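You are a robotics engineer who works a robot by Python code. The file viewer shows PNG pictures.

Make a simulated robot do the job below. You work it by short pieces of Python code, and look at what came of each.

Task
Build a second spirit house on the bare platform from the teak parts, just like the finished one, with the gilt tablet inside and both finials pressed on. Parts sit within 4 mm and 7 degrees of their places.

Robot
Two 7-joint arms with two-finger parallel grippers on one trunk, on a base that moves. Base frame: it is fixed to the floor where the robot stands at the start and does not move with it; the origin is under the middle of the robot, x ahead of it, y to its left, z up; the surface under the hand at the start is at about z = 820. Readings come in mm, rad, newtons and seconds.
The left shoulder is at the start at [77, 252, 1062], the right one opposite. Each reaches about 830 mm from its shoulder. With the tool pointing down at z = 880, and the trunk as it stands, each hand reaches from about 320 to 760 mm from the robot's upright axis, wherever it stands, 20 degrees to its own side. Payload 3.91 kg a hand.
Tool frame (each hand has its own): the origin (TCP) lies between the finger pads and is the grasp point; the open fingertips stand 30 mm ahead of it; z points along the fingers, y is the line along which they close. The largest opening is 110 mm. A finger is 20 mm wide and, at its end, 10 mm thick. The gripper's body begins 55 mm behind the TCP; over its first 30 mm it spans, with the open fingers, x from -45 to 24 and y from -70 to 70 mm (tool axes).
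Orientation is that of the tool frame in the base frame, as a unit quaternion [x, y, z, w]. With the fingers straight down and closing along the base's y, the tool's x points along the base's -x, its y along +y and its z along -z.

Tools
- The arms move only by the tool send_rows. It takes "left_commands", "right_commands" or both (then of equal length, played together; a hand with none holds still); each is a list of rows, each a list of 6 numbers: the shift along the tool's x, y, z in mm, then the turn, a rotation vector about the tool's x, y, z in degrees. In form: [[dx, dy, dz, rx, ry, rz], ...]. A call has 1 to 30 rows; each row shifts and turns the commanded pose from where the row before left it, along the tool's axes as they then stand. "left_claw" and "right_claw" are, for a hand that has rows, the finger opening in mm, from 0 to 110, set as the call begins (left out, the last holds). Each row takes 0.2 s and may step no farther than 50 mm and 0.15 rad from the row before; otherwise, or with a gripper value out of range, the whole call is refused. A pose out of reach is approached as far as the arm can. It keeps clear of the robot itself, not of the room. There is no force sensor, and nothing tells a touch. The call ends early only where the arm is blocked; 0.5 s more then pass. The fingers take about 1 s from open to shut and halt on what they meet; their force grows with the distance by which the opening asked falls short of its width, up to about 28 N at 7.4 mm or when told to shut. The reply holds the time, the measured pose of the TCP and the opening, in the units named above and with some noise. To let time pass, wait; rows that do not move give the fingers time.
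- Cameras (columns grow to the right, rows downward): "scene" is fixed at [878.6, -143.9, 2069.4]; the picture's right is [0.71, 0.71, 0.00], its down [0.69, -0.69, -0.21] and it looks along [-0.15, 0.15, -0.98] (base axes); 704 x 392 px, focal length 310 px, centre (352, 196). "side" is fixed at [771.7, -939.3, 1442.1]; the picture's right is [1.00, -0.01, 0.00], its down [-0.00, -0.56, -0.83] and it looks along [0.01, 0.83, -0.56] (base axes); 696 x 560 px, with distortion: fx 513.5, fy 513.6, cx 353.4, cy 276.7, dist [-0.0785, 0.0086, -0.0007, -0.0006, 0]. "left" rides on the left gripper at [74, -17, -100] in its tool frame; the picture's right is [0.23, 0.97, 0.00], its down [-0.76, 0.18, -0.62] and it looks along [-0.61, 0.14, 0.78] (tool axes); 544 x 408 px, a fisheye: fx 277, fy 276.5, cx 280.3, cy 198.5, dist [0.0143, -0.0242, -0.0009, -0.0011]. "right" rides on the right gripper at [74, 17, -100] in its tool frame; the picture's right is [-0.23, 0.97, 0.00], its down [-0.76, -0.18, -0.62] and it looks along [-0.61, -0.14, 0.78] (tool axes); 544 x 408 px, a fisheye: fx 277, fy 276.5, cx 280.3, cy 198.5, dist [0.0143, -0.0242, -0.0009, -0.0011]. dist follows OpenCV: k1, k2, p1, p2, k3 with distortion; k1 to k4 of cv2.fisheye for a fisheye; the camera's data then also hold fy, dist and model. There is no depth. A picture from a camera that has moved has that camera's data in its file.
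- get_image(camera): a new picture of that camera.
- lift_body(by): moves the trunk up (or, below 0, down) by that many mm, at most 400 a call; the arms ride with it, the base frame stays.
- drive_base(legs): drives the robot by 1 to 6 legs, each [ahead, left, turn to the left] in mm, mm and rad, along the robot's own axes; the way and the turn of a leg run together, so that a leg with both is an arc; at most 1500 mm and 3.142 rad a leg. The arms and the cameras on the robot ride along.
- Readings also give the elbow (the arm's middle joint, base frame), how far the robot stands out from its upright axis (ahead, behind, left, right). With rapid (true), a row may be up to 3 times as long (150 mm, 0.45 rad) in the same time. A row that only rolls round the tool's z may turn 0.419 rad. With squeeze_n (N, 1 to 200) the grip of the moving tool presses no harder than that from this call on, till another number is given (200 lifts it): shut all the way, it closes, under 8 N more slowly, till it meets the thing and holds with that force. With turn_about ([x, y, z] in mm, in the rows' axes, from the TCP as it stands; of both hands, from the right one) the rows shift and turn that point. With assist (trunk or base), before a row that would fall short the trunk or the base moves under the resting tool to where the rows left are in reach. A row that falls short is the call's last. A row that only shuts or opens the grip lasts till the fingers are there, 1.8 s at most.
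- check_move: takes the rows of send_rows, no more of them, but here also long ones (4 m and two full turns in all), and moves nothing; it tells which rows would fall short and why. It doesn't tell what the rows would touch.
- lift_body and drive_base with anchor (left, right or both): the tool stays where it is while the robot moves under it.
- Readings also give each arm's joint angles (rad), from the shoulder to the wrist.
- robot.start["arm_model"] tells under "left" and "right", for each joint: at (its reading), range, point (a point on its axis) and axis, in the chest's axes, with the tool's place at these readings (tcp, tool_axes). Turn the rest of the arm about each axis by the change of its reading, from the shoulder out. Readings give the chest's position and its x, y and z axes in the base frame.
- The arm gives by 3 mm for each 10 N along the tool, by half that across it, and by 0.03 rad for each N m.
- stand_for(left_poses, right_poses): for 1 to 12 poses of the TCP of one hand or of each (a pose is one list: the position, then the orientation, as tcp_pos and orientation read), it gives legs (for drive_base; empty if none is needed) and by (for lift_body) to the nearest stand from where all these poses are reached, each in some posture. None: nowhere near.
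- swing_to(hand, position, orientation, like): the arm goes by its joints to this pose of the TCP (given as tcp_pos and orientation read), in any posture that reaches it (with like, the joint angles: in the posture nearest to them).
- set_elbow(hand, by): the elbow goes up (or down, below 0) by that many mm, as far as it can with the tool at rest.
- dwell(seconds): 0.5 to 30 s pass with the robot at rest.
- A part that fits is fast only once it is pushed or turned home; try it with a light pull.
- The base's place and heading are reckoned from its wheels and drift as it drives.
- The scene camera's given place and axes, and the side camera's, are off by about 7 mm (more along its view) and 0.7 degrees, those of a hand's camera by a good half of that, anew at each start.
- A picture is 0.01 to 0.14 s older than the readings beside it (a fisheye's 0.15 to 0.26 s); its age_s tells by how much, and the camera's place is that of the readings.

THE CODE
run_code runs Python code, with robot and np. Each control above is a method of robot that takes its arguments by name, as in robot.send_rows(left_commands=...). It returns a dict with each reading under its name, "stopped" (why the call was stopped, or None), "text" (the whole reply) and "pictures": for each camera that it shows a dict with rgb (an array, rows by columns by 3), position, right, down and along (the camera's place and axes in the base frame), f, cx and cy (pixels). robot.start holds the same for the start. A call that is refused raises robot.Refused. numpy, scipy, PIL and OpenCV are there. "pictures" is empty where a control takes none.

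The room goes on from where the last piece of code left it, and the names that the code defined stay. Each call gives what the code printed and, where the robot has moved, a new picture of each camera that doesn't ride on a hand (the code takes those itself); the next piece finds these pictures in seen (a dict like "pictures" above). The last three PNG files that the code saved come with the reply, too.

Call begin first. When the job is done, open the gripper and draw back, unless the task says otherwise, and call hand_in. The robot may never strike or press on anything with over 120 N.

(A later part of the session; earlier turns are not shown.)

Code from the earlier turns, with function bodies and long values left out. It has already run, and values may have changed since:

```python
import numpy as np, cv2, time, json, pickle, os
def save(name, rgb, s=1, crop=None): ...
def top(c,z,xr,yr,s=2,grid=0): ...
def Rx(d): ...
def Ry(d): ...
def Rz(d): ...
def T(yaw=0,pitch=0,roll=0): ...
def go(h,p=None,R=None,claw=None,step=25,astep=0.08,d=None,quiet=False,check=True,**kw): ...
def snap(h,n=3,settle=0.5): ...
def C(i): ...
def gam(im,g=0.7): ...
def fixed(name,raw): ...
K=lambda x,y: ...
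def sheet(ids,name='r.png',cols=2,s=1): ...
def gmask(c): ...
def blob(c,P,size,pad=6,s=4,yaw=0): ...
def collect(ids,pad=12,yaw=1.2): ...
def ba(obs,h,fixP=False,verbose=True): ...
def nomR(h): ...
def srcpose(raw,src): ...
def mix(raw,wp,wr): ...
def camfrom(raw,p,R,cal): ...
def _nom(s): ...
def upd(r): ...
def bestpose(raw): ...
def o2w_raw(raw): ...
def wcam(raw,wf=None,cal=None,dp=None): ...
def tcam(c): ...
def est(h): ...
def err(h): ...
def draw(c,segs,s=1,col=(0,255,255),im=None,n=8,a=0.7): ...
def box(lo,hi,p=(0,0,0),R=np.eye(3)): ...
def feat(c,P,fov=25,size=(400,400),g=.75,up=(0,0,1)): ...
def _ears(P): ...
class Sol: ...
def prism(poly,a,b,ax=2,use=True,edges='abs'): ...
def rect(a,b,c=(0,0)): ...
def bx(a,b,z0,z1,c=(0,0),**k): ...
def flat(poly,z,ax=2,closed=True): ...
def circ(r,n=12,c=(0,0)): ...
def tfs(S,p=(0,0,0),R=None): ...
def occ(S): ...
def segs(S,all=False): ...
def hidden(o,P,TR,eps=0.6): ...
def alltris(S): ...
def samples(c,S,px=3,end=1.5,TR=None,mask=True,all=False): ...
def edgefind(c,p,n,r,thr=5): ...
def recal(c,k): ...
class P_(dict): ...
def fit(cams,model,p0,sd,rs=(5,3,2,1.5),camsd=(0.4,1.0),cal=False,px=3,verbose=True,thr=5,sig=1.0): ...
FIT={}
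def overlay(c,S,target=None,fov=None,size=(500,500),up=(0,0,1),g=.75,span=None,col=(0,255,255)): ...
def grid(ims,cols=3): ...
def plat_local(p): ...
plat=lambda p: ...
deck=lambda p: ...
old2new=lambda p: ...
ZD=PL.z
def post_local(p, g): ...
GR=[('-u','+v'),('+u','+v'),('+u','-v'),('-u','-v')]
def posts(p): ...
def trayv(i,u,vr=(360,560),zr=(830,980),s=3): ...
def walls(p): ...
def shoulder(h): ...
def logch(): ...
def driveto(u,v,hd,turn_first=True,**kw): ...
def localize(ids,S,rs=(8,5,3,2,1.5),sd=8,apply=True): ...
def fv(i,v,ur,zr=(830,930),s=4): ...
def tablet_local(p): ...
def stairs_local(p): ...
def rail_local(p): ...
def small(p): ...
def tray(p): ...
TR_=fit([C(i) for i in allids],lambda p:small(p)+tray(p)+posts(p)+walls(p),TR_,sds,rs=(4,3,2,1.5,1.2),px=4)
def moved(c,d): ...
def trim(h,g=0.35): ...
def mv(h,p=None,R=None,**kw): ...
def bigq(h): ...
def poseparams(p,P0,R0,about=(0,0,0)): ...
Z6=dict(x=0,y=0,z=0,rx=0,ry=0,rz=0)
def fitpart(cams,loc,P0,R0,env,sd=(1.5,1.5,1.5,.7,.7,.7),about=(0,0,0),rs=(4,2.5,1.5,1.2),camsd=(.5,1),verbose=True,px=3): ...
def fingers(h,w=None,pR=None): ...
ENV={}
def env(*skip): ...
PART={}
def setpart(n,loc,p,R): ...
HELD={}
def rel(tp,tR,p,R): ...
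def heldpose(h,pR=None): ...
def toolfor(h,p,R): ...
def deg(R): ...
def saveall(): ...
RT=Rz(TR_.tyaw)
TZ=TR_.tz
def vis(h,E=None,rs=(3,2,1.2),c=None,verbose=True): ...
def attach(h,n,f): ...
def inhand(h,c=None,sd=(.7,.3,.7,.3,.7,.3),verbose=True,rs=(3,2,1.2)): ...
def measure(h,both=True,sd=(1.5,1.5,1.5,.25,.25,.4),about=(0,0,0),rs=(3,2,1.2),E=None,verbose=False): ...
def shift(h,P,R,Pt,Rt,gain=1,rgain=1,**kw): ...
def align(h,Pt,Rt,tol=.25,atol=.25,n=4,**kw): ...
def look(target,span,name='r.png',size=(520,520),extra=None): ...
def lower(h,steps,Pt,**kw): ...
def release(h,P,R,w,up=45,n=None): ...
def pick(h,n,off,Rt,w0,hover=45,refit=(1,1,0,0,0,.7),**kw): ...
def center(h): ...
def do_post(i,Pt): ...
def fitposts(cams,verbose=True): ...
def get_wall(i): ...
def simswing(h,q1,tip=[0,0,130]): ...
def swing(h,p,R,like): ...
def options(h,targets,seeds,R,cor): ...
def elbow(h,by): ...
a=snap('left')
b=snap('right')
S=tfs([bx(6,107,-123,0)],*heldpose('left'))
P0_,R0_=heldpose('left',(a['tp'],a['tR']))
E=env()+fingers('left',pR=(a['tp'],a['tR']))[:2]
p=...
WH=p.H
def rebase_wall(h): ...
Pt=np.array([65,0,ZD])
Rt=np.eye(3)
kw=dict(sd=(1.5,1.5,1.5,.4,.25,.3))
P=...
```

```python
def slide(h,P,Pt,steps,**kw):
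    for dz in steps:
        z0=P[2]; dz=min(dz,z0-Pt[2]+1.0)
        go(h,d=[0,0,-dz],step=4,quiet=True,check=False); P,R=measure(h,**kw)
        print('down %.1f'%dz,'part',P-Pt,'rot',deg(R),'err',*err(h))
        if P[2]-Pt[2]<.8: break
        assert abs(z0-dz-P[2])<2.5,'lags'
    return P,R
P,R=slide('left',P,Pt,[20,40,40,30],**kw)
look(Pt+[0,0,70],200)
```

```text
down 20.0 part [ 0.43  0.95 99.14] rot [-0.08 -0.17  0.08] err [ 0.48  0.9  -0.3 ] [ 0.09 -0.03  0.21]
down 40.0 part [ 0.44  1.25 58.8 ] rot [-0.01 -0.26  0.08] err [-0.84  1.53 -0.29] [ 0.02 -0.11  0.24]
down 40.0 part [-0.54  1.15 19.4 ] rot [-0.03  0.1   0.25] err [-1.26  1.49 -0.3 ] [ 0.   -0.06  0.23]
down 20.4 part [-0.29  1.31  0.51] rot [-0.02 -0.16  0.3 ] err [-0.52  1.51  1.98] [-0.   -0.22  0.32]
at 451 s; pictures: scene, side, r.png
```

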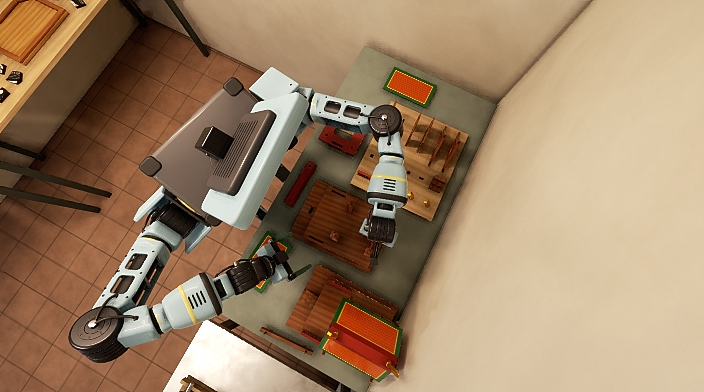

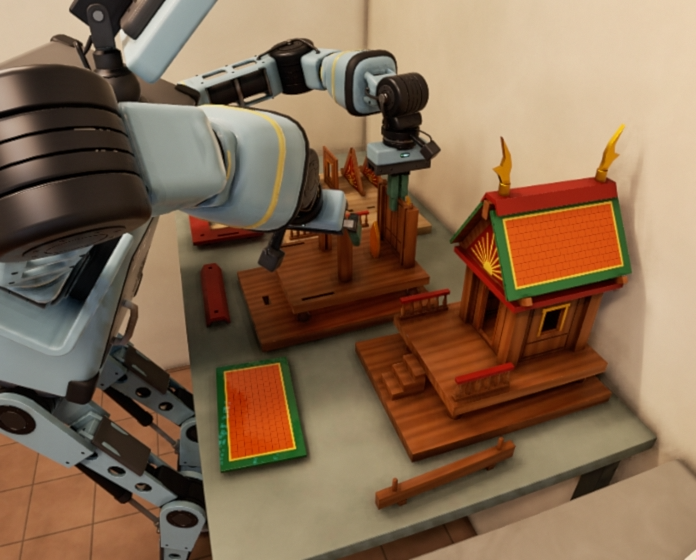

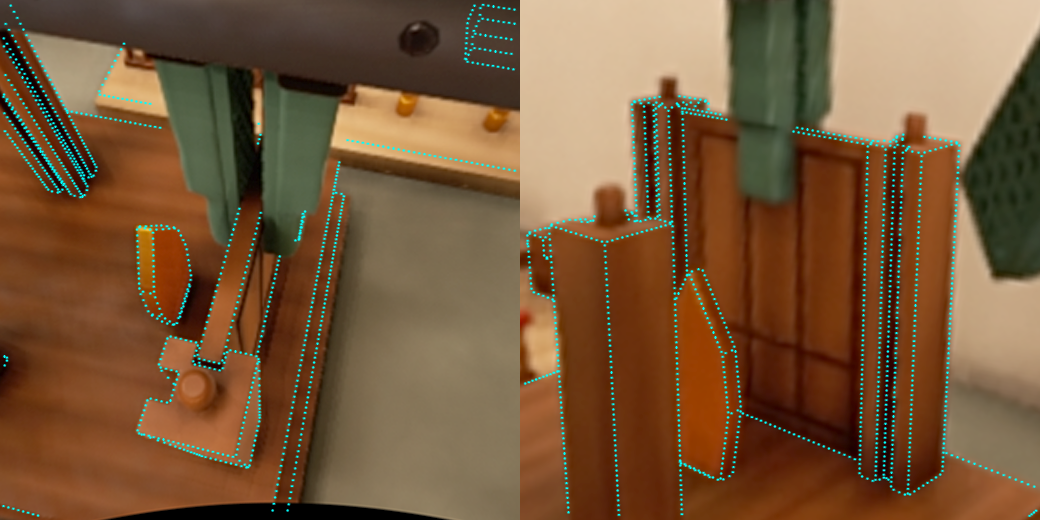

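```python
go('left',d=[0,-.8,.8],quiet=True,check=False)
release('left',Pt,np.eye(3),26,up=70)
mv('left',[0,20,1100],T(90),claw=100); a=snap('left'); b=snap('right'); pp=fitposts([a,b])
def get_wall(i):
    n='wall%d'%i; P=PART[n][1]
    mv('left',[P[0],230,1110],T(90),claw=28); mv('left',[P[0],320,1000],T(90))
    f=pick('left',n,[0,0,3],T(90),26,hover=42,refit=(1,1,0,0,.3,.5))
    go('left',d=[0,0,32],step=5,quiet=True); center('left'); rebase_wall('left'); bigq('left')
    go('left',d=[0,-150,0],quiet=True,step=15); bigq('left')
    mv('left',[0,300,1080]); mv('left',[20,200,1170]); bigq('left')
    return f
f=get_wall(0)
def put_wall(Pt,yawtool):
    n,p,R=HELD['left']; Rt=T(yawtool)@R; k=np.round(np.degrees(np.arctan2(Rt[1,0],Rt[0,0]))/90)*90; Rt=Rz(k)
    mv('left',[20,170,1180],T(yawtool)); mv('left',*toolfor('left',Pt+[0,0,155],Rt))
    go('left',*toolfor('left',Pt+[0,0,140],Rt),quiet=True,step=8)
    kw=dict(sd=(1.5,1.5,1.5,.3,.3,.3))
    P,R=align('left',Pt+[0,0,140],Rt,**kw)
    P,R=lower('left',[P[2]-Pt[2]-128],Pt,**kw)
    return P,R,Rt,kw
Pt=np.array([0,60,ZD]); P,R,Rt,kw=put_wall(Pt,0)
look(Pt+[0,0,130],190)
```

```text
post0 [ 64.92 -59.93   0.02] top [ 64.76 -60.09 124.52] [ 0.07 -0.08  0.1 ]
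post1 [-65.02 -60.06   0.05] top [-65.38 -60.27 124.54] [ 0.1  -0.17  0.23]
post2 [-65.19  60.08  -0.01] top [-65.5   60.22 124.49] [-0.07 -0.14 -0.24]
post3 [64.74 60.07  0.01] top [ 64.6   60.09 124.51] [-0.01 -0.06 -0.37]
0.15021685381532374
vis 152 n 530 med 0.22 dp [ 0.41  0.68  0.47  0.16 -0.84 -0.18] vs cmd [ 0.46  0.46 -0.18] [ 0.06 -0.07  0.09]
fit n=534 med=0.21 | x=-0.02(0.1) y=0.14(0.3) ry=0.21(0.2) rz=-0.00(0.1)
vis 153 n 483 med 0.21 dp [ 0.63  0.36 -0.06 -0.23 -0.17 -0.25] vs cmd [-0.6   0.17 -0.03] [ 0.08 -0.23  0.11]
vis 154 n 486 med 0.20 dp [ 1.01  0.18 -0.98 -0.08  0.08 -0.24] vs cmd [0.07 0.4  0.46] [-0.07  0.05 -0.29]
width 5.7 [-0.99 -0.07  1.24] [-0.05 -0.01 -0.11]
rel [0.4  0.06 3.46] [ 0.05 -0.07 -0.29]
l q [ 2.38  1.91 -1.73  2.12 -1.57  1.79 -1.1 ] elbow [-361.77  579.96 1105.3 ]
l q [ 2.33  1.6  -1.75  2.36 -1.49  1.67 -0.55] elbow [-265.83  563.46 1140.5 ]
l q [ 2.58  0.96 -1.63  1.77 -1.17  1.89 -0.46] elbow [-129.91  449.56 1249.8 ]
align 155 e [-0.83  0.32 -0.69] rot [-0.04  0.05 -0.35] sd [0.34 0.26 0.37 0.12 0.18 0.21] med 0.20
align 157 e [ 0.29 -0.45 -0.37] rot [-0.03 -0.01  0.19] sd [0.34 0.26 0.38 0.12 0.18 0.21] med 0.20
down 11.629862296532337 part [  0.27  -0.8  128.38] rot [  0.07   0.09 -89.8 ] err [ 0.15 -0.13  0.12] [-0.19  0.02 -0.  ]
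at 489 s; pictures: scene, side, r.png
```

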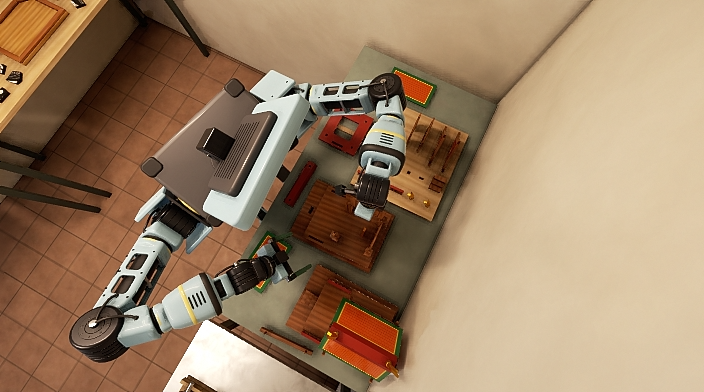

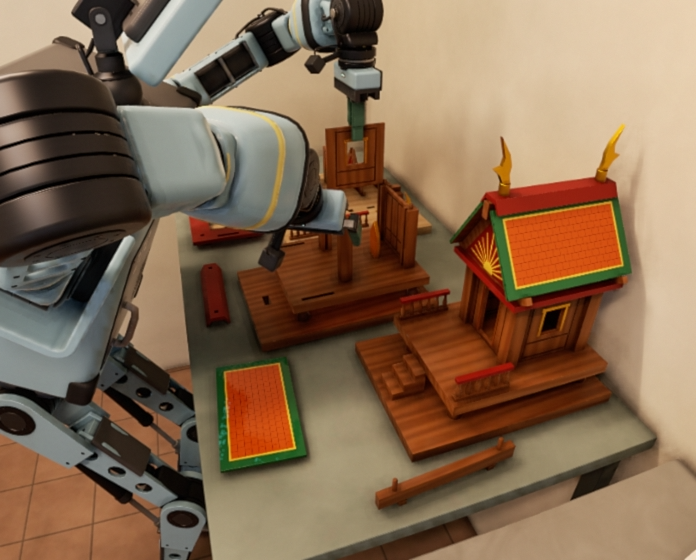

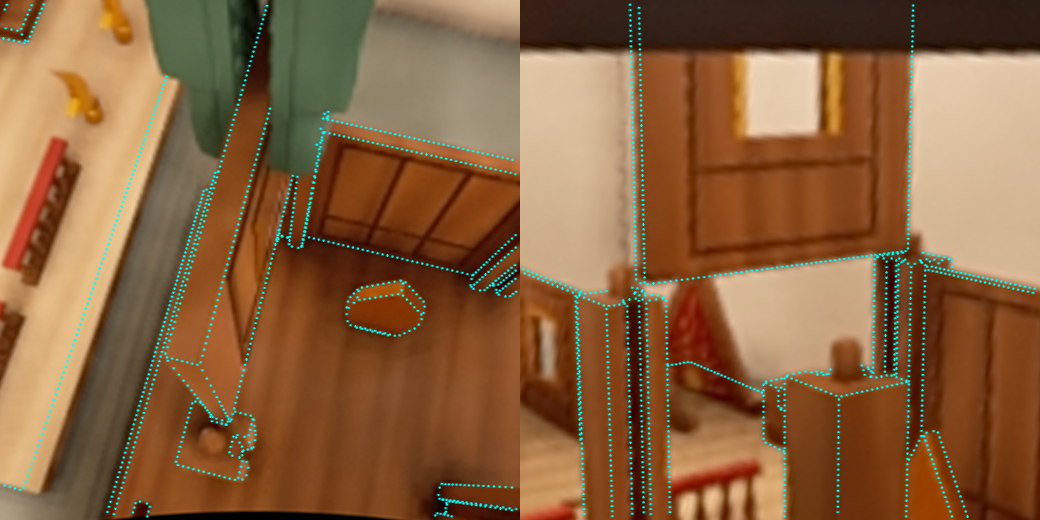

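```python
def align(h,Pt,Rt,tol=.4,atol=.3,n=4,hop=(0,0,8),first=None,**kw):
    Pt=np.asarray(Pt,float); hop=np.asarray(hop,float)
    for i in range(n+1):
        P,R=first if (first and i==0) else measure(h,**kw); e=P-Pt; a=deg(R@Rt.T)
        print('align',FIT['cams'][0]['id'],'e',e,'rot',a,'med %.2f'%FIT['med'])
        if (np.abs(e[:2]).max()<tol and abs(e[2])<1.5 and np.abs(a).max()<atol) or i==n: break
        shift(h,P,R,P+(Pt-P)*(1 if i==0 else .8)+hop,Rt,rgain=.8)
        if np.any(hop): go(h,d=-hop,step=3,quiet=True,check=False)
    return P,R
Pt=np.array([-.4,60.1,ZD])
P,R=align('left',Pt+[0,0,128],Rt,first=(P,R),**kw)
if np.abs(P[:2]-Pt[:2]).max()<.6: P,R=lower('left',[9],Pt,**kw)
look(Pt+[0,0,130],190)
```

```text
align 159 e [ 0.67 -0.9   0.38] rot [0.11 0.02 0.2 ] med 0.20
align 161 e [-0.58  0.01 -0.35] rot [0.11 0.1  0.11] med 0.21
align 163 e [ 0.02  0.46 -0.64] rot [ 0.11  0.07 -0.35] med 0.20
align 165 e [-0.29  0.12  0.78] rot [0.03 0.03 0.09] med 0.22
down 9 part [  0.22   0.21 119.03] rot [  0.02   0.03 -89.85] err [ 0.03  0.19 -1.04] [ 0.06  0.2  -0.13]
at 500 s; pictures: scene, side, r.png
```

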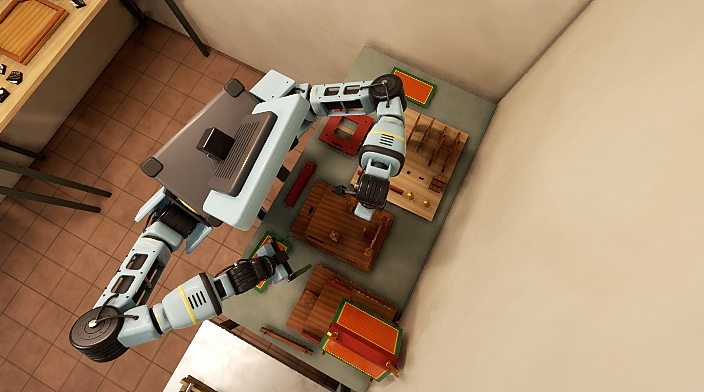

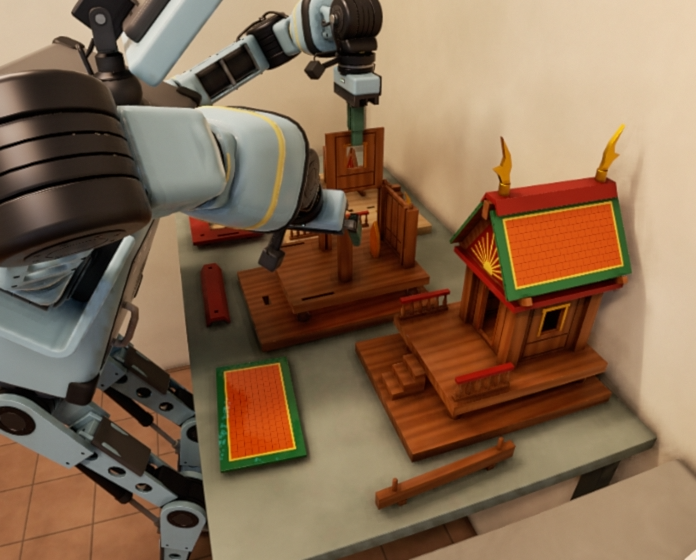

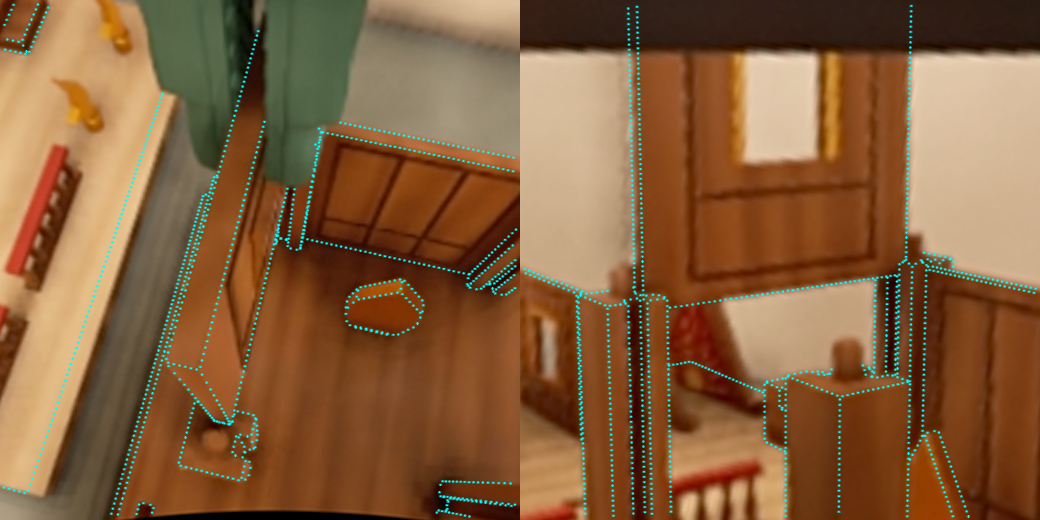

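```python
def slide(h,P,Pt,steps,**kw):
    for dz in steps:
        z0=P[2]; dz=min(dz,z0-Pt[2]+.6); c=(Pt-P)*.6; c[2]=0; c=np.where(np.abs(c)>.25,c,0)
        go(h,d=c+[0,0,-dz],step=4,quiet=True,check=False); P,R=measure(h,**kw)
        print('down %.1f'%dz,'part',P-Pt,'rot',deg(R),'err',*err(h))
        if P[2]-Pt[2]<.9: break
        assert abs(z0-dz-P[2])<2.5,'lags'
    return P,R
Pt=np.array([0,60,ZD]); P,R=slide('left',P,Pt,[20,40,40,30],**kw)
assert P[2]-ZD<1
release('left',Pt,Rt,26,up=70)
f=get_wall(3)
Pt=np.array([-.2,-60.1,ZD]); P,R,Rt,kw=put_wall(Pt,0)
P,R=align('left',Pt+[0,0,128],Rt,first=(P,R),**kw)
if np.abs(P[:2]-Pt[:2]).max()<.6: P,R=lower('left',[9],Pt,**kw)
look(Pt+[0,0,130],190)
```

```text
down 20.0 part [-0.22 -0.03 99.19] rot [ -0.21  -0.17 -89.83] err [ 0.27 -0.28 -0.19] [ 0.02  0.21 -0.1 ]
down 40.0 part [ 0.08 -0.22 59.93] rot [ -0.18  -0.13 -89.76] err [ 0.99 -0.25  0.21] [ 0.13  0.22 -0.14]
down 40.0 part [ 0.5   0.15 19.6 ] rot [  0.11  -0.21 -89.78] err [ 1.1  -0.31  0.22] [-0.04  0.01 -0.09]
down 20.2 part [-0.12 -0.3   1.06] rot [  0.13  -0.05 -89.72] err [ 0.62 -0.28  1.84] [-0.05  0.12 -0.08]
Traceback (most recent call last):
  File "code59", line 11, in <module>
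    assert P[2]-ZD<1
           ^^^^^^^^^
AssertionError
at 511 s; pictures: scene, side
```

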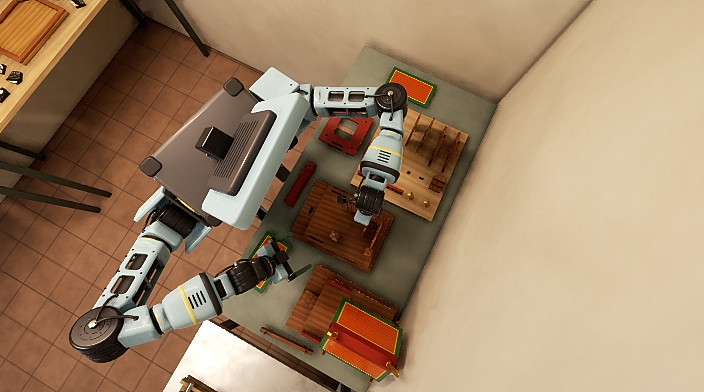

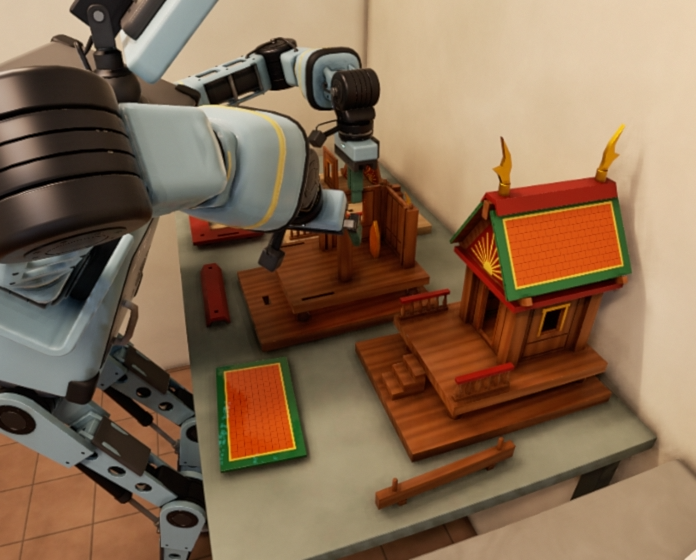

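```python
WH=122.2
release('left',Pt,Rt,26,up=70)
for n in('wall0','wall1'): setpart(n,[bx(6,117 if n=='wall0' else 107,0,WH)],*PART[n][1:])
f=get_wall(3)
Pt=np.array([-.2,-60.1,ZD]); P,R,Rt,kw=put_wall(Pt,0)
P,R=align('left',Pt+[0,0,128],Rt,first=(P,R),**kw)
if np.abs(P[:2]-Pt[:2]).max()<.6: P,R=lower('left',[9],Pt,**kw)
look(Pt+[0,0,130],190)
```

```text
vis 177 n 363 med 0.26 dp [ 1.01  0.34  0.25 -0.67  0.32 -0.56] vs cmd [ 1.25  0.1  -0.58] [ 0.01  0.15 -0.11]
fit n=364 med=0.23 | x=0.19(0.1) y=-0.21(0.3) ry=0.17(0.2) rz=0.15(0.1)
vis 178 n 342 med 0.17 dp [ 0.9   0.39 -0.91 -0.03  2.2   0.03] vs cmd [-0.08 -0.17 -0.83] [ 0.03  0.14 -0.36]
vis 179 n 375 med 0.15 dp [ 1.24 -0.21  0.16 -0.72  1.55  0.18] vs cmd [ 0.6  -0.38  1.3 ] [0.05 0.08 0.17]
width 5.1 [-0.78  0.28  0.31] [ 0.11 -0.16  0.05]
rel [-0.38  0.6   4.31] [0.08 0.05 0.17]
l q [ 2.22  1.43 -1.71  1.52 -1.55  1.63 -1.23] elbow [-217.01  544.66 1154.4 ]
l q [ 2.24  1.23 -1.77  1.73 -1.5   1.57 -0.81] elbow [-160.44  506.53 1171.8 ]
l q [ 2.6   0.96 -1.64  1.77 -1.16  1.89 -0.45] elbow [-127.17  447.41 1255.8 ]
align 180 e [0.15 0.56 0.22] rot [ 0.07 -0.07 -0.03] med 0.19
align 182 e [-0.61 -0.13 -0.38] rot [ 0.09 -0.09 -0.05] med 0.19
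align 184 e [0.09 0.09 0.04] rot [ 0.1  -0.09 -0.05] med 0.19
down 12.044588205533728 part [  0.4    0.96 127.95] rot [  0.1    0.07 -90.06] err [-0.27  0.89  0.64] [ 0.11 -0.23 -0.07]
align 186 e [ 0.4   0.96 -0.05] rot [ 0.11 -0.02 -0.06] med 0.18
align 188 e [-0.23 -0.41 -0.31] rot [ 0.1  -0.01 -0.09] med 0.18
align 190 e [ 0.25 -0.59  0.3 ] rot [ 0.13 -0.05 -0.08] med 0.17
align 192 e [-0.57 -0.73 -0.84] rot [-0.58  0.18 -0.06] med 0.17
align 194 e [-0.12 -0.42  0.31] rot [-0.12 -0.08  0.33] med 0.17
down 9 part [  0.25  -0.1  119.45] rot [  0.04  -0.17 -89.69] err [-0.87 -0.02 -0.14] [-0.27 -0.22  0.08]
at 567 s; pictures: scene, side, r.png
```

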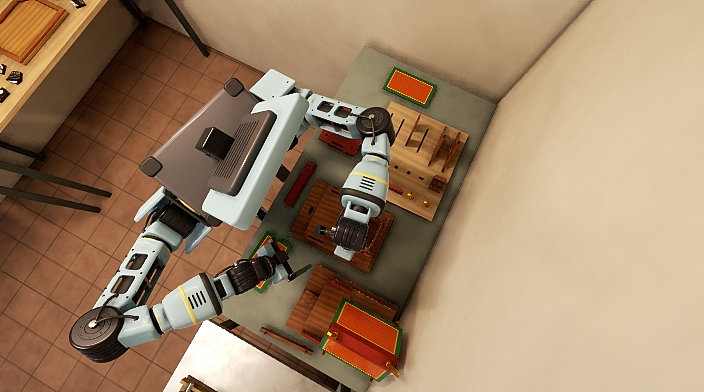

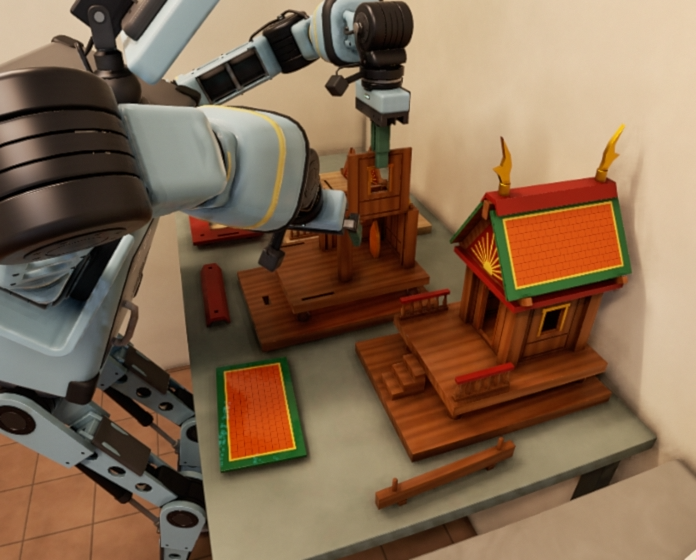

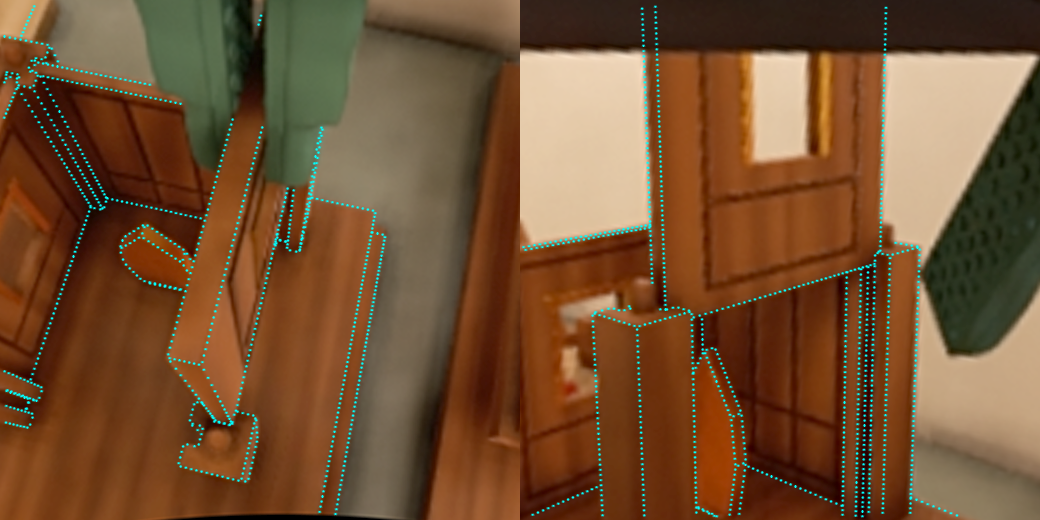

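```python
Pt=np.array([0,-60,ZD]); P,R=slide('left',P,Pt,[20,40,40,30],**kw)
assert P[2]-ZD<1.3
release('left',Pt,Rt,26,up=70)
f=get_wall(2)
Pt=np.array([-65.3,0,ZD]); P,R,Rt,kw=put_wall(Pt,90)
P,R=align('left',Pt+[0,0,128],Rt,first=(P,R),tol=.45,atol=.35,**kw)
if np.abs(P[:2]-Pt[:2]).max()<.6: P,R=lower('left',[9],Pt,**kw)
look(Pt+[0,0,130],190)
```

```text
down 20.0 part [ 0.08 -0.37 98.98] rot [  0.02  -0.16 -89.71] err [-1.08  0.58 -0.72] [-0.3  -0.2   0.04]
down 40.0 part [ 0.02  0.17 59.32] rot [  0.02  -0.12 -89.69] err [-1.14  0.52  0.  ] [-0.34 -0.26  0.1 ]
down 40.0 part [-0.12  0.22 19.61] rot [  0.07  -0.06 -89.67] err [-1.48  0.94  0.01] [-0.28 -0.18  0.09]
down 20.2 part [-0.16  0.16  0.78] rot [  0.    -0.08 -89.64] err [-0.88  1.08  1.59] [-0.34 -0.16  0.07]
vis 206 n 241 med 0.21 dp [ 0.9   0.28  0.38 -0.3   0.06 -0.57] vs cmd [ 0.49 -0.06  0.94] [-0.11 -0.03  0.02]
fit n=240 med=0.21 | x=-0.03(0.2) y=-0.02(0.4) ry=0.11(0.2) rz=0.05(0.1)
vis 207 n 252 med 0.14 dp [ 0.82  0.36  0.54 -0.36  0.45 -0.15] vs cmd [ 0.98  0.03 -0.56] [-0.15 -0.14  0.04]
vis 208 n 219 med 0.26 dp [ 1.08  0.04  0.23 -0.65  0.77 -0.24] vs cmd [-0.97 -0.27 -0.23] [0.27 0.12 0.07]
width 5.2 [-0.05 -0.57  0.21] [ 0.18 -0.1  -0.03]
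rel [-0.26 -0.97  2.77] [0.12 0.27 0.07]
l q [ 2.28  1.59 -1.74  1.75 -1.57  1.66 -1.15] elbow [-264.65  567.07 1144.9 ]
l q [ 2.24  1.36 -1.74  1.96 -1.51  1.59 -0.71] elbow [-192.84  529.98 1166.  ]
l q [ 2.52  0.96 -1.57  1.77 -1.2   1.91 -0.44] elbow [-126.92  446.9  1246.  ]
align 209 e [ 0.04 -1.03 -0.78] rot [-0.03 -0.24  0.06] med 0.18
align 211 e [0.05 1.18 0.28] rot [0.36 0.01 0.03] med 0.18
align 213 e [-0.39 -0.2   0.21] rot [-0.25  0.23  0.1 ] med 0.18
down 12.20627559872014 part [ -0.53  -0.56 127.54] rot [-0.33  0.29  0.03] err [-0.77  0.59 -0.88] [0.02 0.1  0.25]
align 215 e [-0.53 -0.56 -0.46] rot [-0.33  0.29  0.03] med 0.18
align 217 e [ 0.59 -0.06  0.54] rot [-0.08 -0.18  0.08] med 0.18
align 219 e [-0.11  0.8  -0.51] rot [ 0.17 -0.04 -0.26] med 0.17
align 221 e [ 0.    0.47 -0.04] rot [ 0.12 -0.05 -0.23] med 0.17
align 223 e [0.03 0.22 0.02] rot [ 0.12 -0.04  0.23] med 0.18
down 9 part [  0.24   0.12 119.27] rot [ 0.14 -0.04  0.25] err [-0.17  0.81  0.09] [ 0.39 -0.27  0.14]
at 631 s; pictures: scene, side, r.png
```

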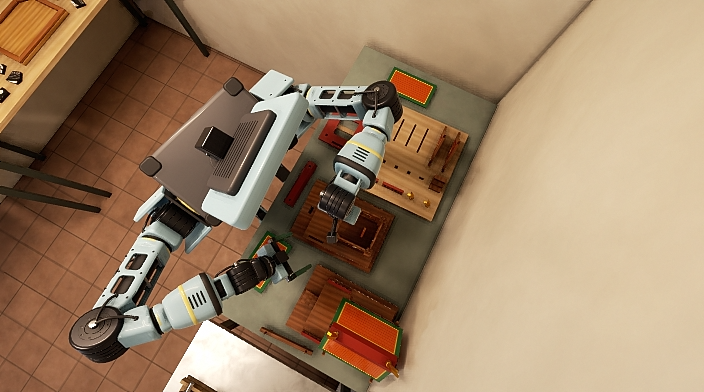

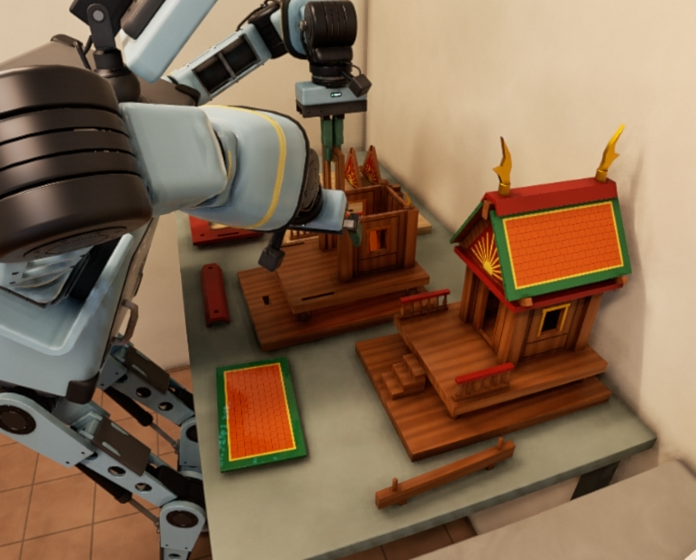

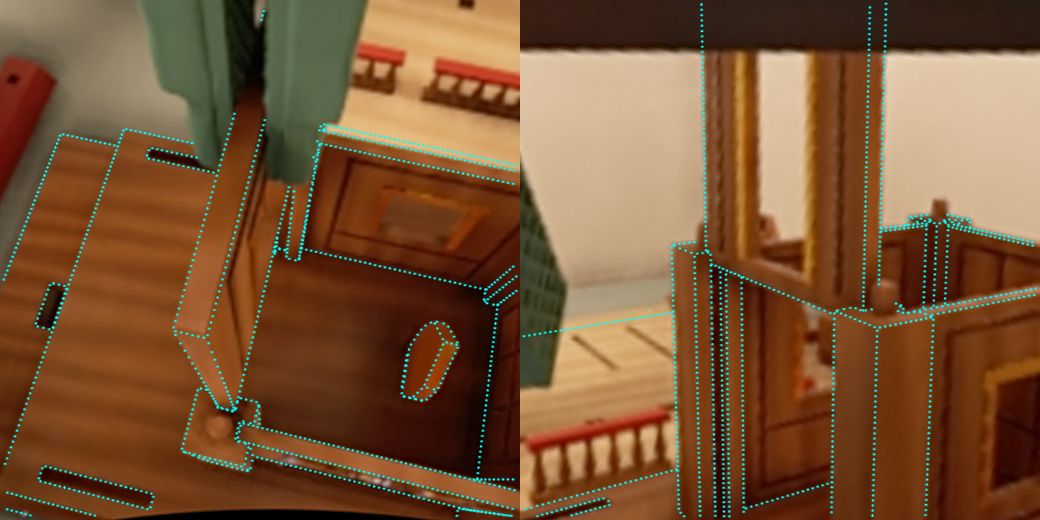

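```python
Pt=np.array([-65,0,ZD]); P,R=slide('left',P,Pt,[20,40,40,30],**kw)
assert P[2]-ZD<1.3
release('left',Pt,Rt,26,up=70)
mv('left',[0,20,1100],T(90),claw=110); a=snap('left'); b=snap('right'); mv('left',[0,0,1100],T(0)); c=snap('left'); pp=fitposts([a,b,c]); saveall()
look([0,0,1000],230,'l.png',size=(420,420))
mv('left',[-40,220,1050],T(90)); mv('left',[-90,330,990],T(130,0)); bigq('left'); a=snap('left')
mv('left',[-100,350,970],T(170,15)); bigq('left'); b=snap('left')
sheet([a['id'],b['id']],s=1.3)
```

```text
down 20.0 part [-0.26  0.44 98.97] rot [0.16 0.01 0.3 ] err [-0.25  1.22 -0.62] [ 0.38 -0.26  0.17]
down 40.0 part [-0.38  0.45 58.84] rot [0.24 0.1  0.3 ] err [ 0.08  0.65 -1.04] [ 0.4  -0.27  0.12]
down 40.0 part [-0.54  1.34 19.34] rot [ 0.14 -0.04  0.34] err [-0.03  1.29  0.25] [ 0.36 -0.29  0.15]
down 19.9 part [-0.06  0.54  0.7 ] rot [ 0.03 -0.14  0.37] err [-0.09  1.53  0.58] [ 0.27 -0.36  0.14]
post0 [ 64.86 -59.9   -0.03] top [ 64.59 -59.86 124.47] [-0.02 -0.12  0.02]
post1 [-64.99 -59.88  -0.04] top [-64.99 -59.9  124.46] [ 0.01  0.   -0.12]
post2 [-65.01  60.05   0.06] top [-65.25  60.32 124.56] [-0.12 -0.11 -0.11]
post3 [65.05 59.98 -0.07] top [ 65.01  60.11 124.43] [-0.06 -0.02  0.34]
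0.221035508812678
l q [ 2.29  1.65 -1.69  2.37 -1.49  1.68  0.12] elbow [-279.63  572.41 1140.9 ]
l q [ 2.17  1.59 -1.69  2.23 -1.38  1.79  0.75] elbow [-262.63  564.12 1144.6 ]
at 665 s; pictures: scene, side, l.png, r.png
```

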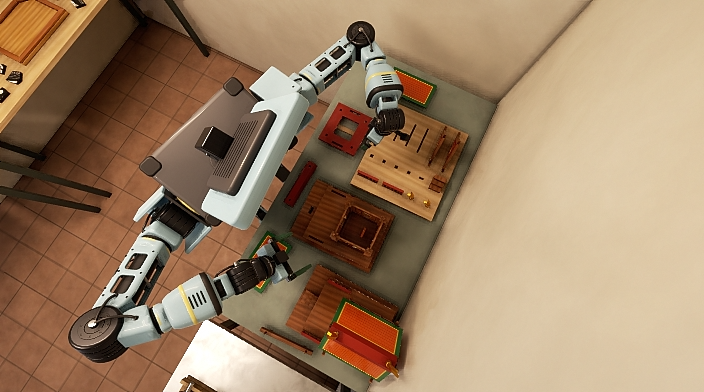

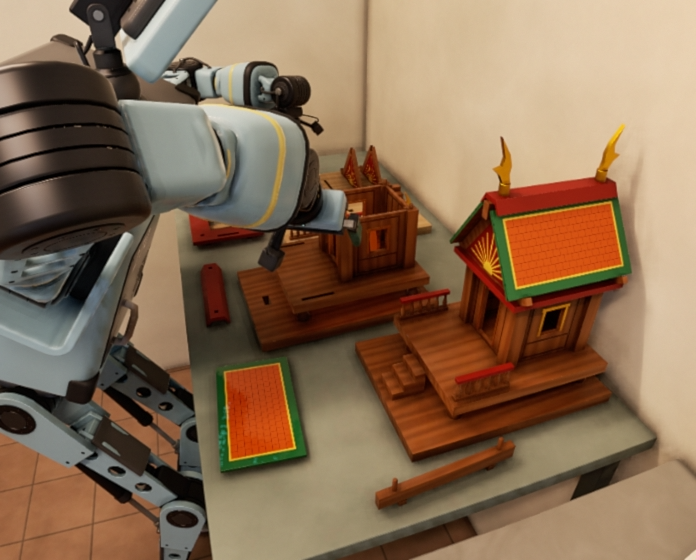

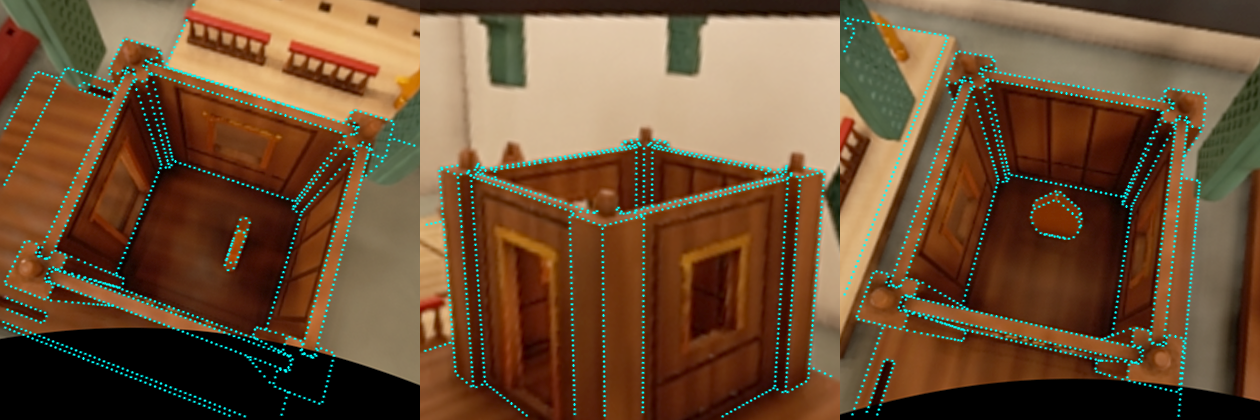

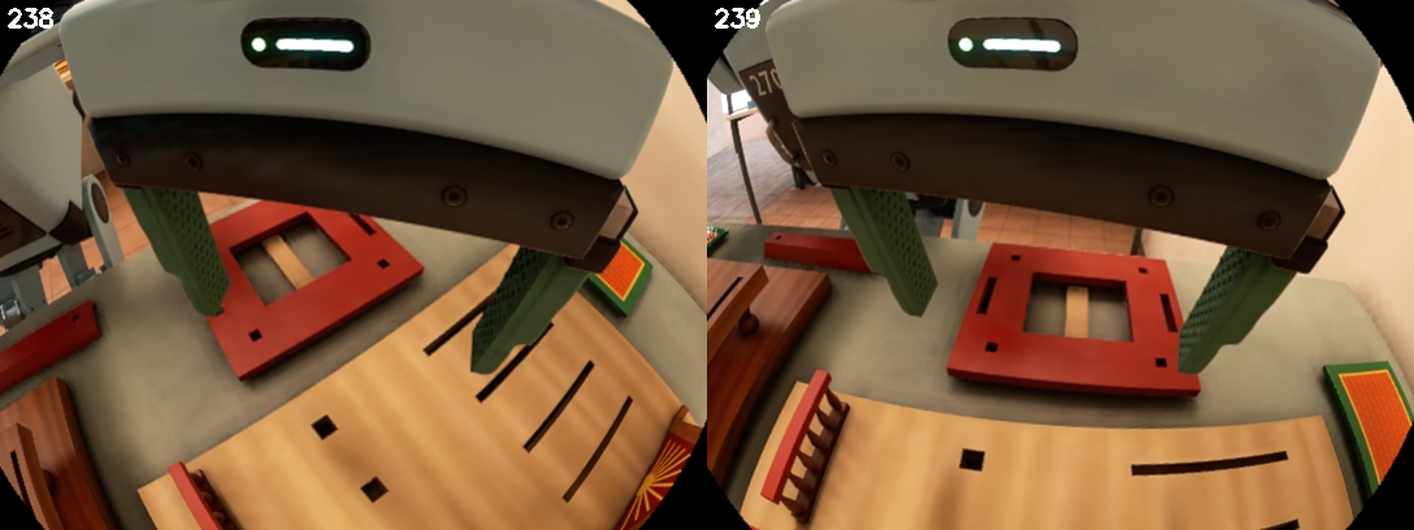

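```python
save('r.png',np.hstack([gam(top(C(i),846,(-340,-120),(270,500),2.3,10),.7) for i in (239,30,238)]))
```

```text
at 665 s; pictures: r.png
```

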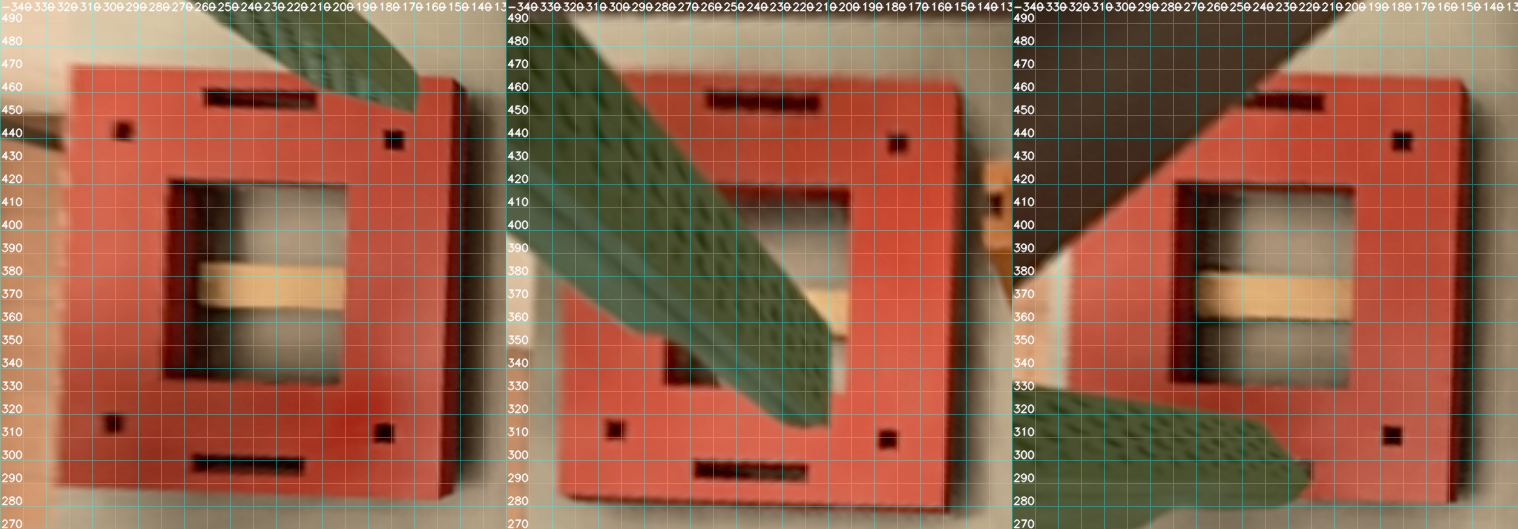

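```python
def plate_local(p):
    # axes as on the house (x along the ridge); z=0 at the top face
    a,b,c,d,t=p.L/2,p.W/2,p.oL/2,p.oW/2,p.t
    S=[bx(a-c,2*b,-t,0,(s*(a+c)/2,0),use=False) for s in(-1,1)]+[bx(2*c,b-d,-t,0,(0,s*(b+d)/2),use=False) for s in(-1,1)]
    for A,B in((p.L,p.W),(p.oL,p.oW)):
        q=bx(A,B,-t,0); S.append(Sol(q.V,q.E))
    S+=[flat(rect(p.hs,p.hs,(i*65,j*60)),0) for i in(-1,1) for j in(-1,1)]
    S+=[flat(rect(p.gw,p.gl,(i*p.gu,0)),0) for i in(-1,1)]
    return S
PP=P_(L=186,W=170,oL=88,oW=79,t=10,hs=8.6,gw=7.6,gl=50,gu=81,u=-242,v=376,z=841.5,yaw=88,rx=0,ry=0)
plate=lambda p: tfs(plate_local(p),[p.u,p.v,p.z],Rx(p.rx)@Ry(p.ry)@Rz(p.yaw))
pids=[238,239,30,31,38,41,1]
PP=fit([C(i) for i in pids],lambda p:plate(p)+tray(TR_),PP,dict(L=3,W=3,oL=3,oW=3,t=1.5,hs=1,gw=1,gl=2,gu=2,u=3,v=3,z=3,yaw=1,rx=1,ry=1),rs=(4,3,2,1.2))
save('r.png',grid([overlay(FIT['cams'][1],plate(PP),size=(700,400),span=250),overlay(C(47),plate(PP),size=(700,400),span=250),feat(C(39),[-240,375,835],25,(700,400)),feat(C(41),[-240,330,835],50,(700,400))],2))
```

```text
fit n=2977 med=0.14 | L=187.84(0.2) W=169.89(0.4) oL=89.83(0.2) oW=80.10(0.3) t=0.13(0.1) hs=8.68(0.4) gw=8.19(0.3) gl=50.36(0.9) gu=81.13(0.2) u=-233.68(0.2) v=377.52(0.2) z=842.54(0.2) yaw=88.10(0.1) rx=-0.11(0.1) ry=-0.09(0.1)
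at 665 s; pictures: r.png
```

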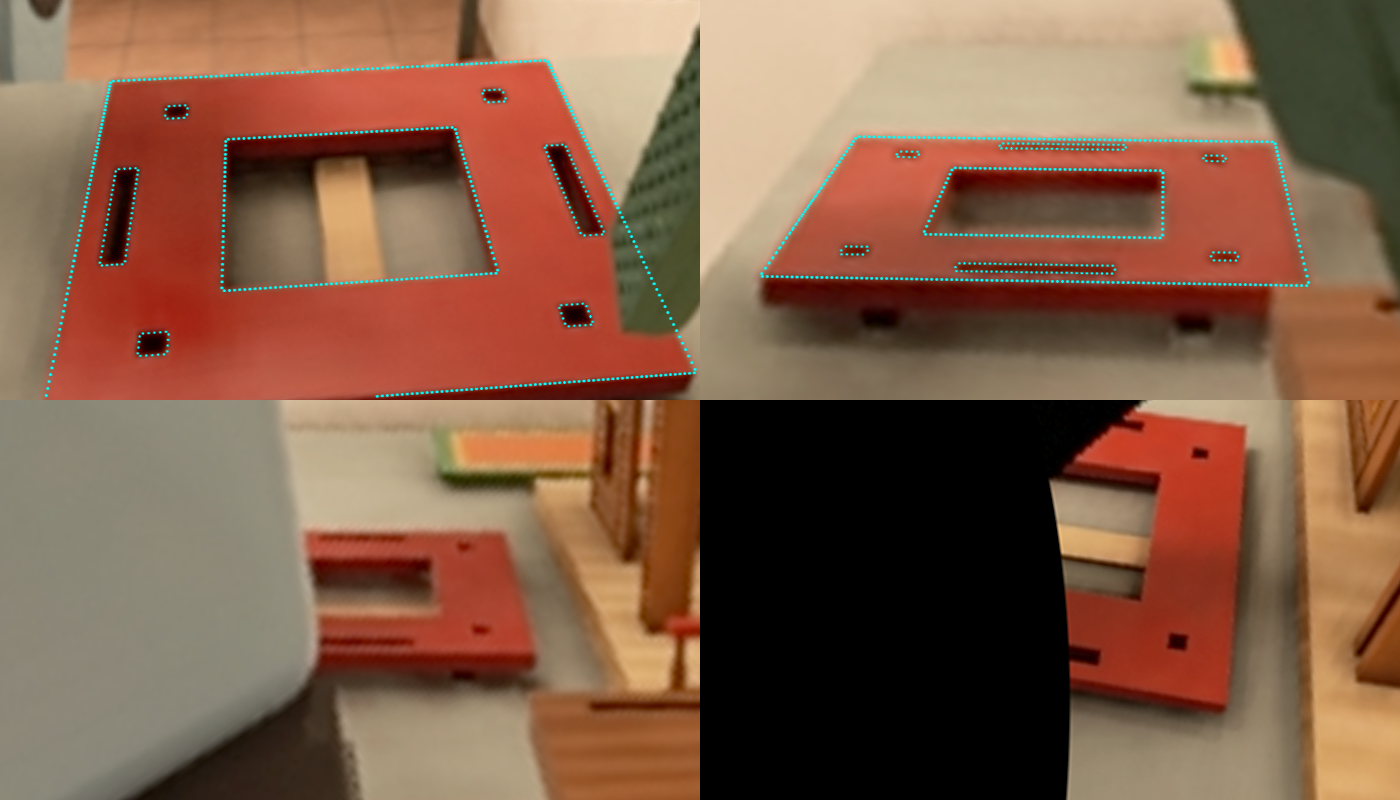

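```python
PP.update(L=188,W=170,oL=90,oW=80,t=10,hs=8.6,gw=8,gl=50.6,gu=81,rx=0,ry=0)
setpart('plate',plate_local(PP),[PP.u,PP.v,PP.z],Rz(PP.yaw))
for n in('post0','post1','post2','post3'):
    setpart(n,post_local(P_({**TR_,'ps':21.8,'pl':11}),GR[int(n[-1])]),*PART[n][1:])
# tray holes as landmarks
ENV['trayholes']=tfs([flat(rect(12.6,12.6,(TR_['pu%d'%i],TR_['pv%d'%i])),TZ) for i in range(4)])
mv('left',[-20,340,980],T(200,10)); bigq('left')
mv('left',[0,290,940],T(265,25)); bigq('left'); a=snap('left'); print(a['position'])
save('r.png',np.vstack([feat(a,[0,217,862],70,(1200,420)),np.hstack([feat(C(239),[-60,217,862],40,(600,400)),feat(C(42),[50,217,862],35,(600,400))])]))
```

```text
l q [ 2.18  1.46 -1.67  1.99 -1.37  1.69  1.15] elbow [-227.27  545.66 1155.5 ]
l q [ 2.01  1.5  -1.66  1.98 -1.24  1.23  2.14] elbow [-239.05  555.81 1142.1 ]
[  -6.79  401.27 1002.67]
at 671 s; pictures: scene, side, r.png
```

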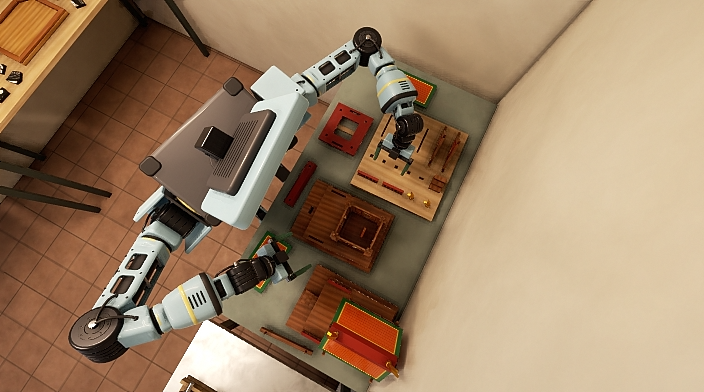

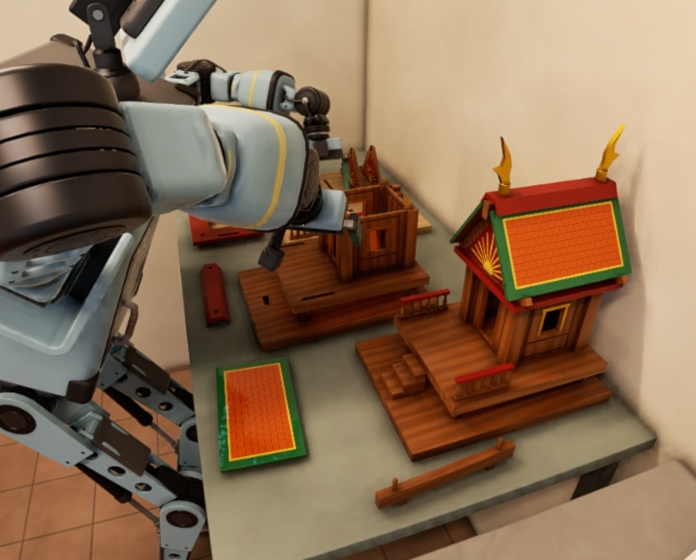

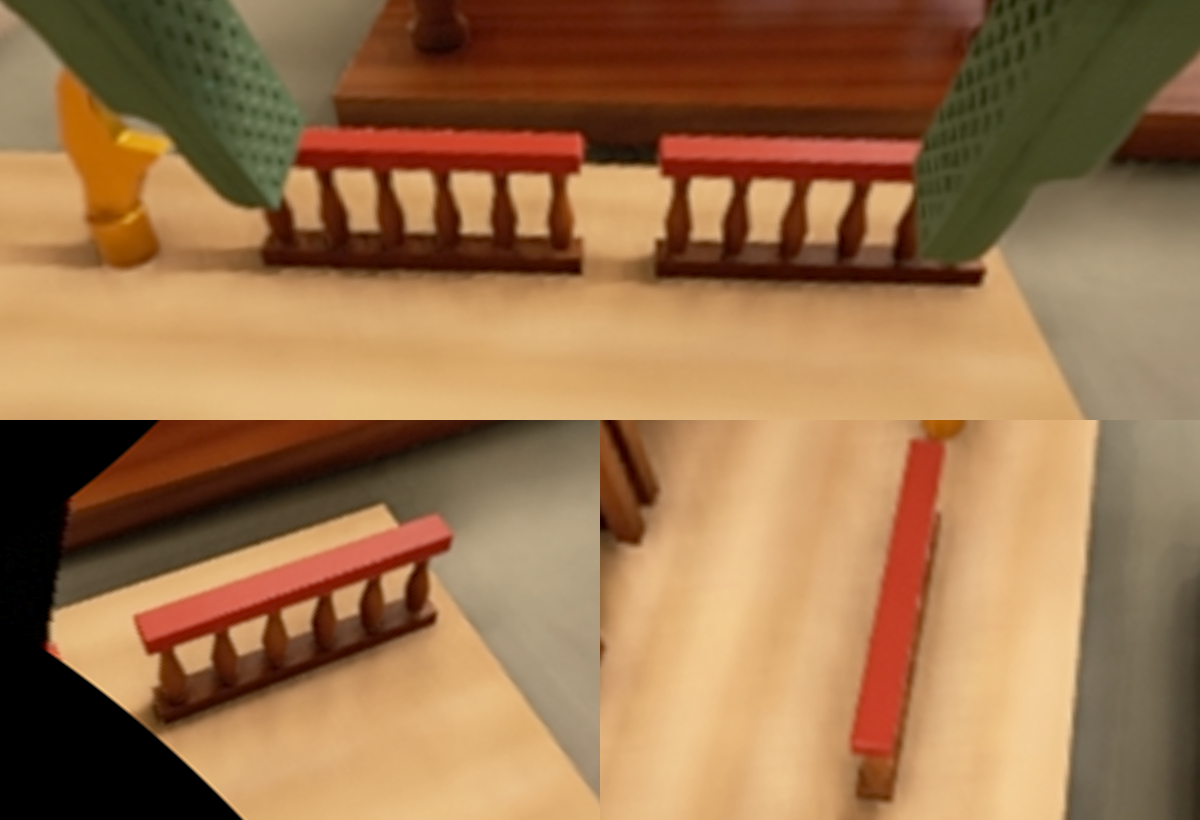

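```python
TR_.update(rL=90,rW=8,rH=42,rT=5,rL2=90,rW2=8,rB=5)
def rail_local(p):
    return [bx(p.rL,p.rW,p.rH-p.rT,p.rH),bx(p.rL2,p.rW2,0,p.rB)]+[prism(circ(3,6,(x,0)),p.rB,p.rH-p.rT,use=False) for x in np.linspace(-39,39,6)]
rails=lambda p: sum([tfs(rail_local(p),[p['ru%d'%i],p['rv%d'%i],p.tz],RT) for i in(0,1)],[])
TR_=fit([a,C(239),C(42),C(43),C(41)],lambda p:rails(p)+tray(p),TR_,dict(rL=1,rW=.6,rH=1,rT=.5,rL2=1,rW2=.6,rB=.5,ru0=1,ru1=1,rv0=1,rv1=1),rs=(1.5,1.2,1))
save('r.png',np.vstack([overlay(FIT['cams'][0],rails(TR_),[0,217,862],fov=70,size=(1200,350))]))
for i in(0,1): setpart('rail%d'%i,rail_local(TR_),[TR_['ru%d'%i],TR_['rv%d'%i],TZ],RT)
```

```text
fit n=1657 med=0.21 | rL=90.11(0.5) rW=8.32(0.2) rH=41.14(0.2) rT=4.52(0.3) rL2=89.83(0.5) rW2=9.45(0.2) rB=6.17(0.2) ru0=-59.68(0.3) ru1=50.45(0.3) rv0=217.69(0.2) rv1=217.31(0.2)
at 671 s; pictures: r.png
```

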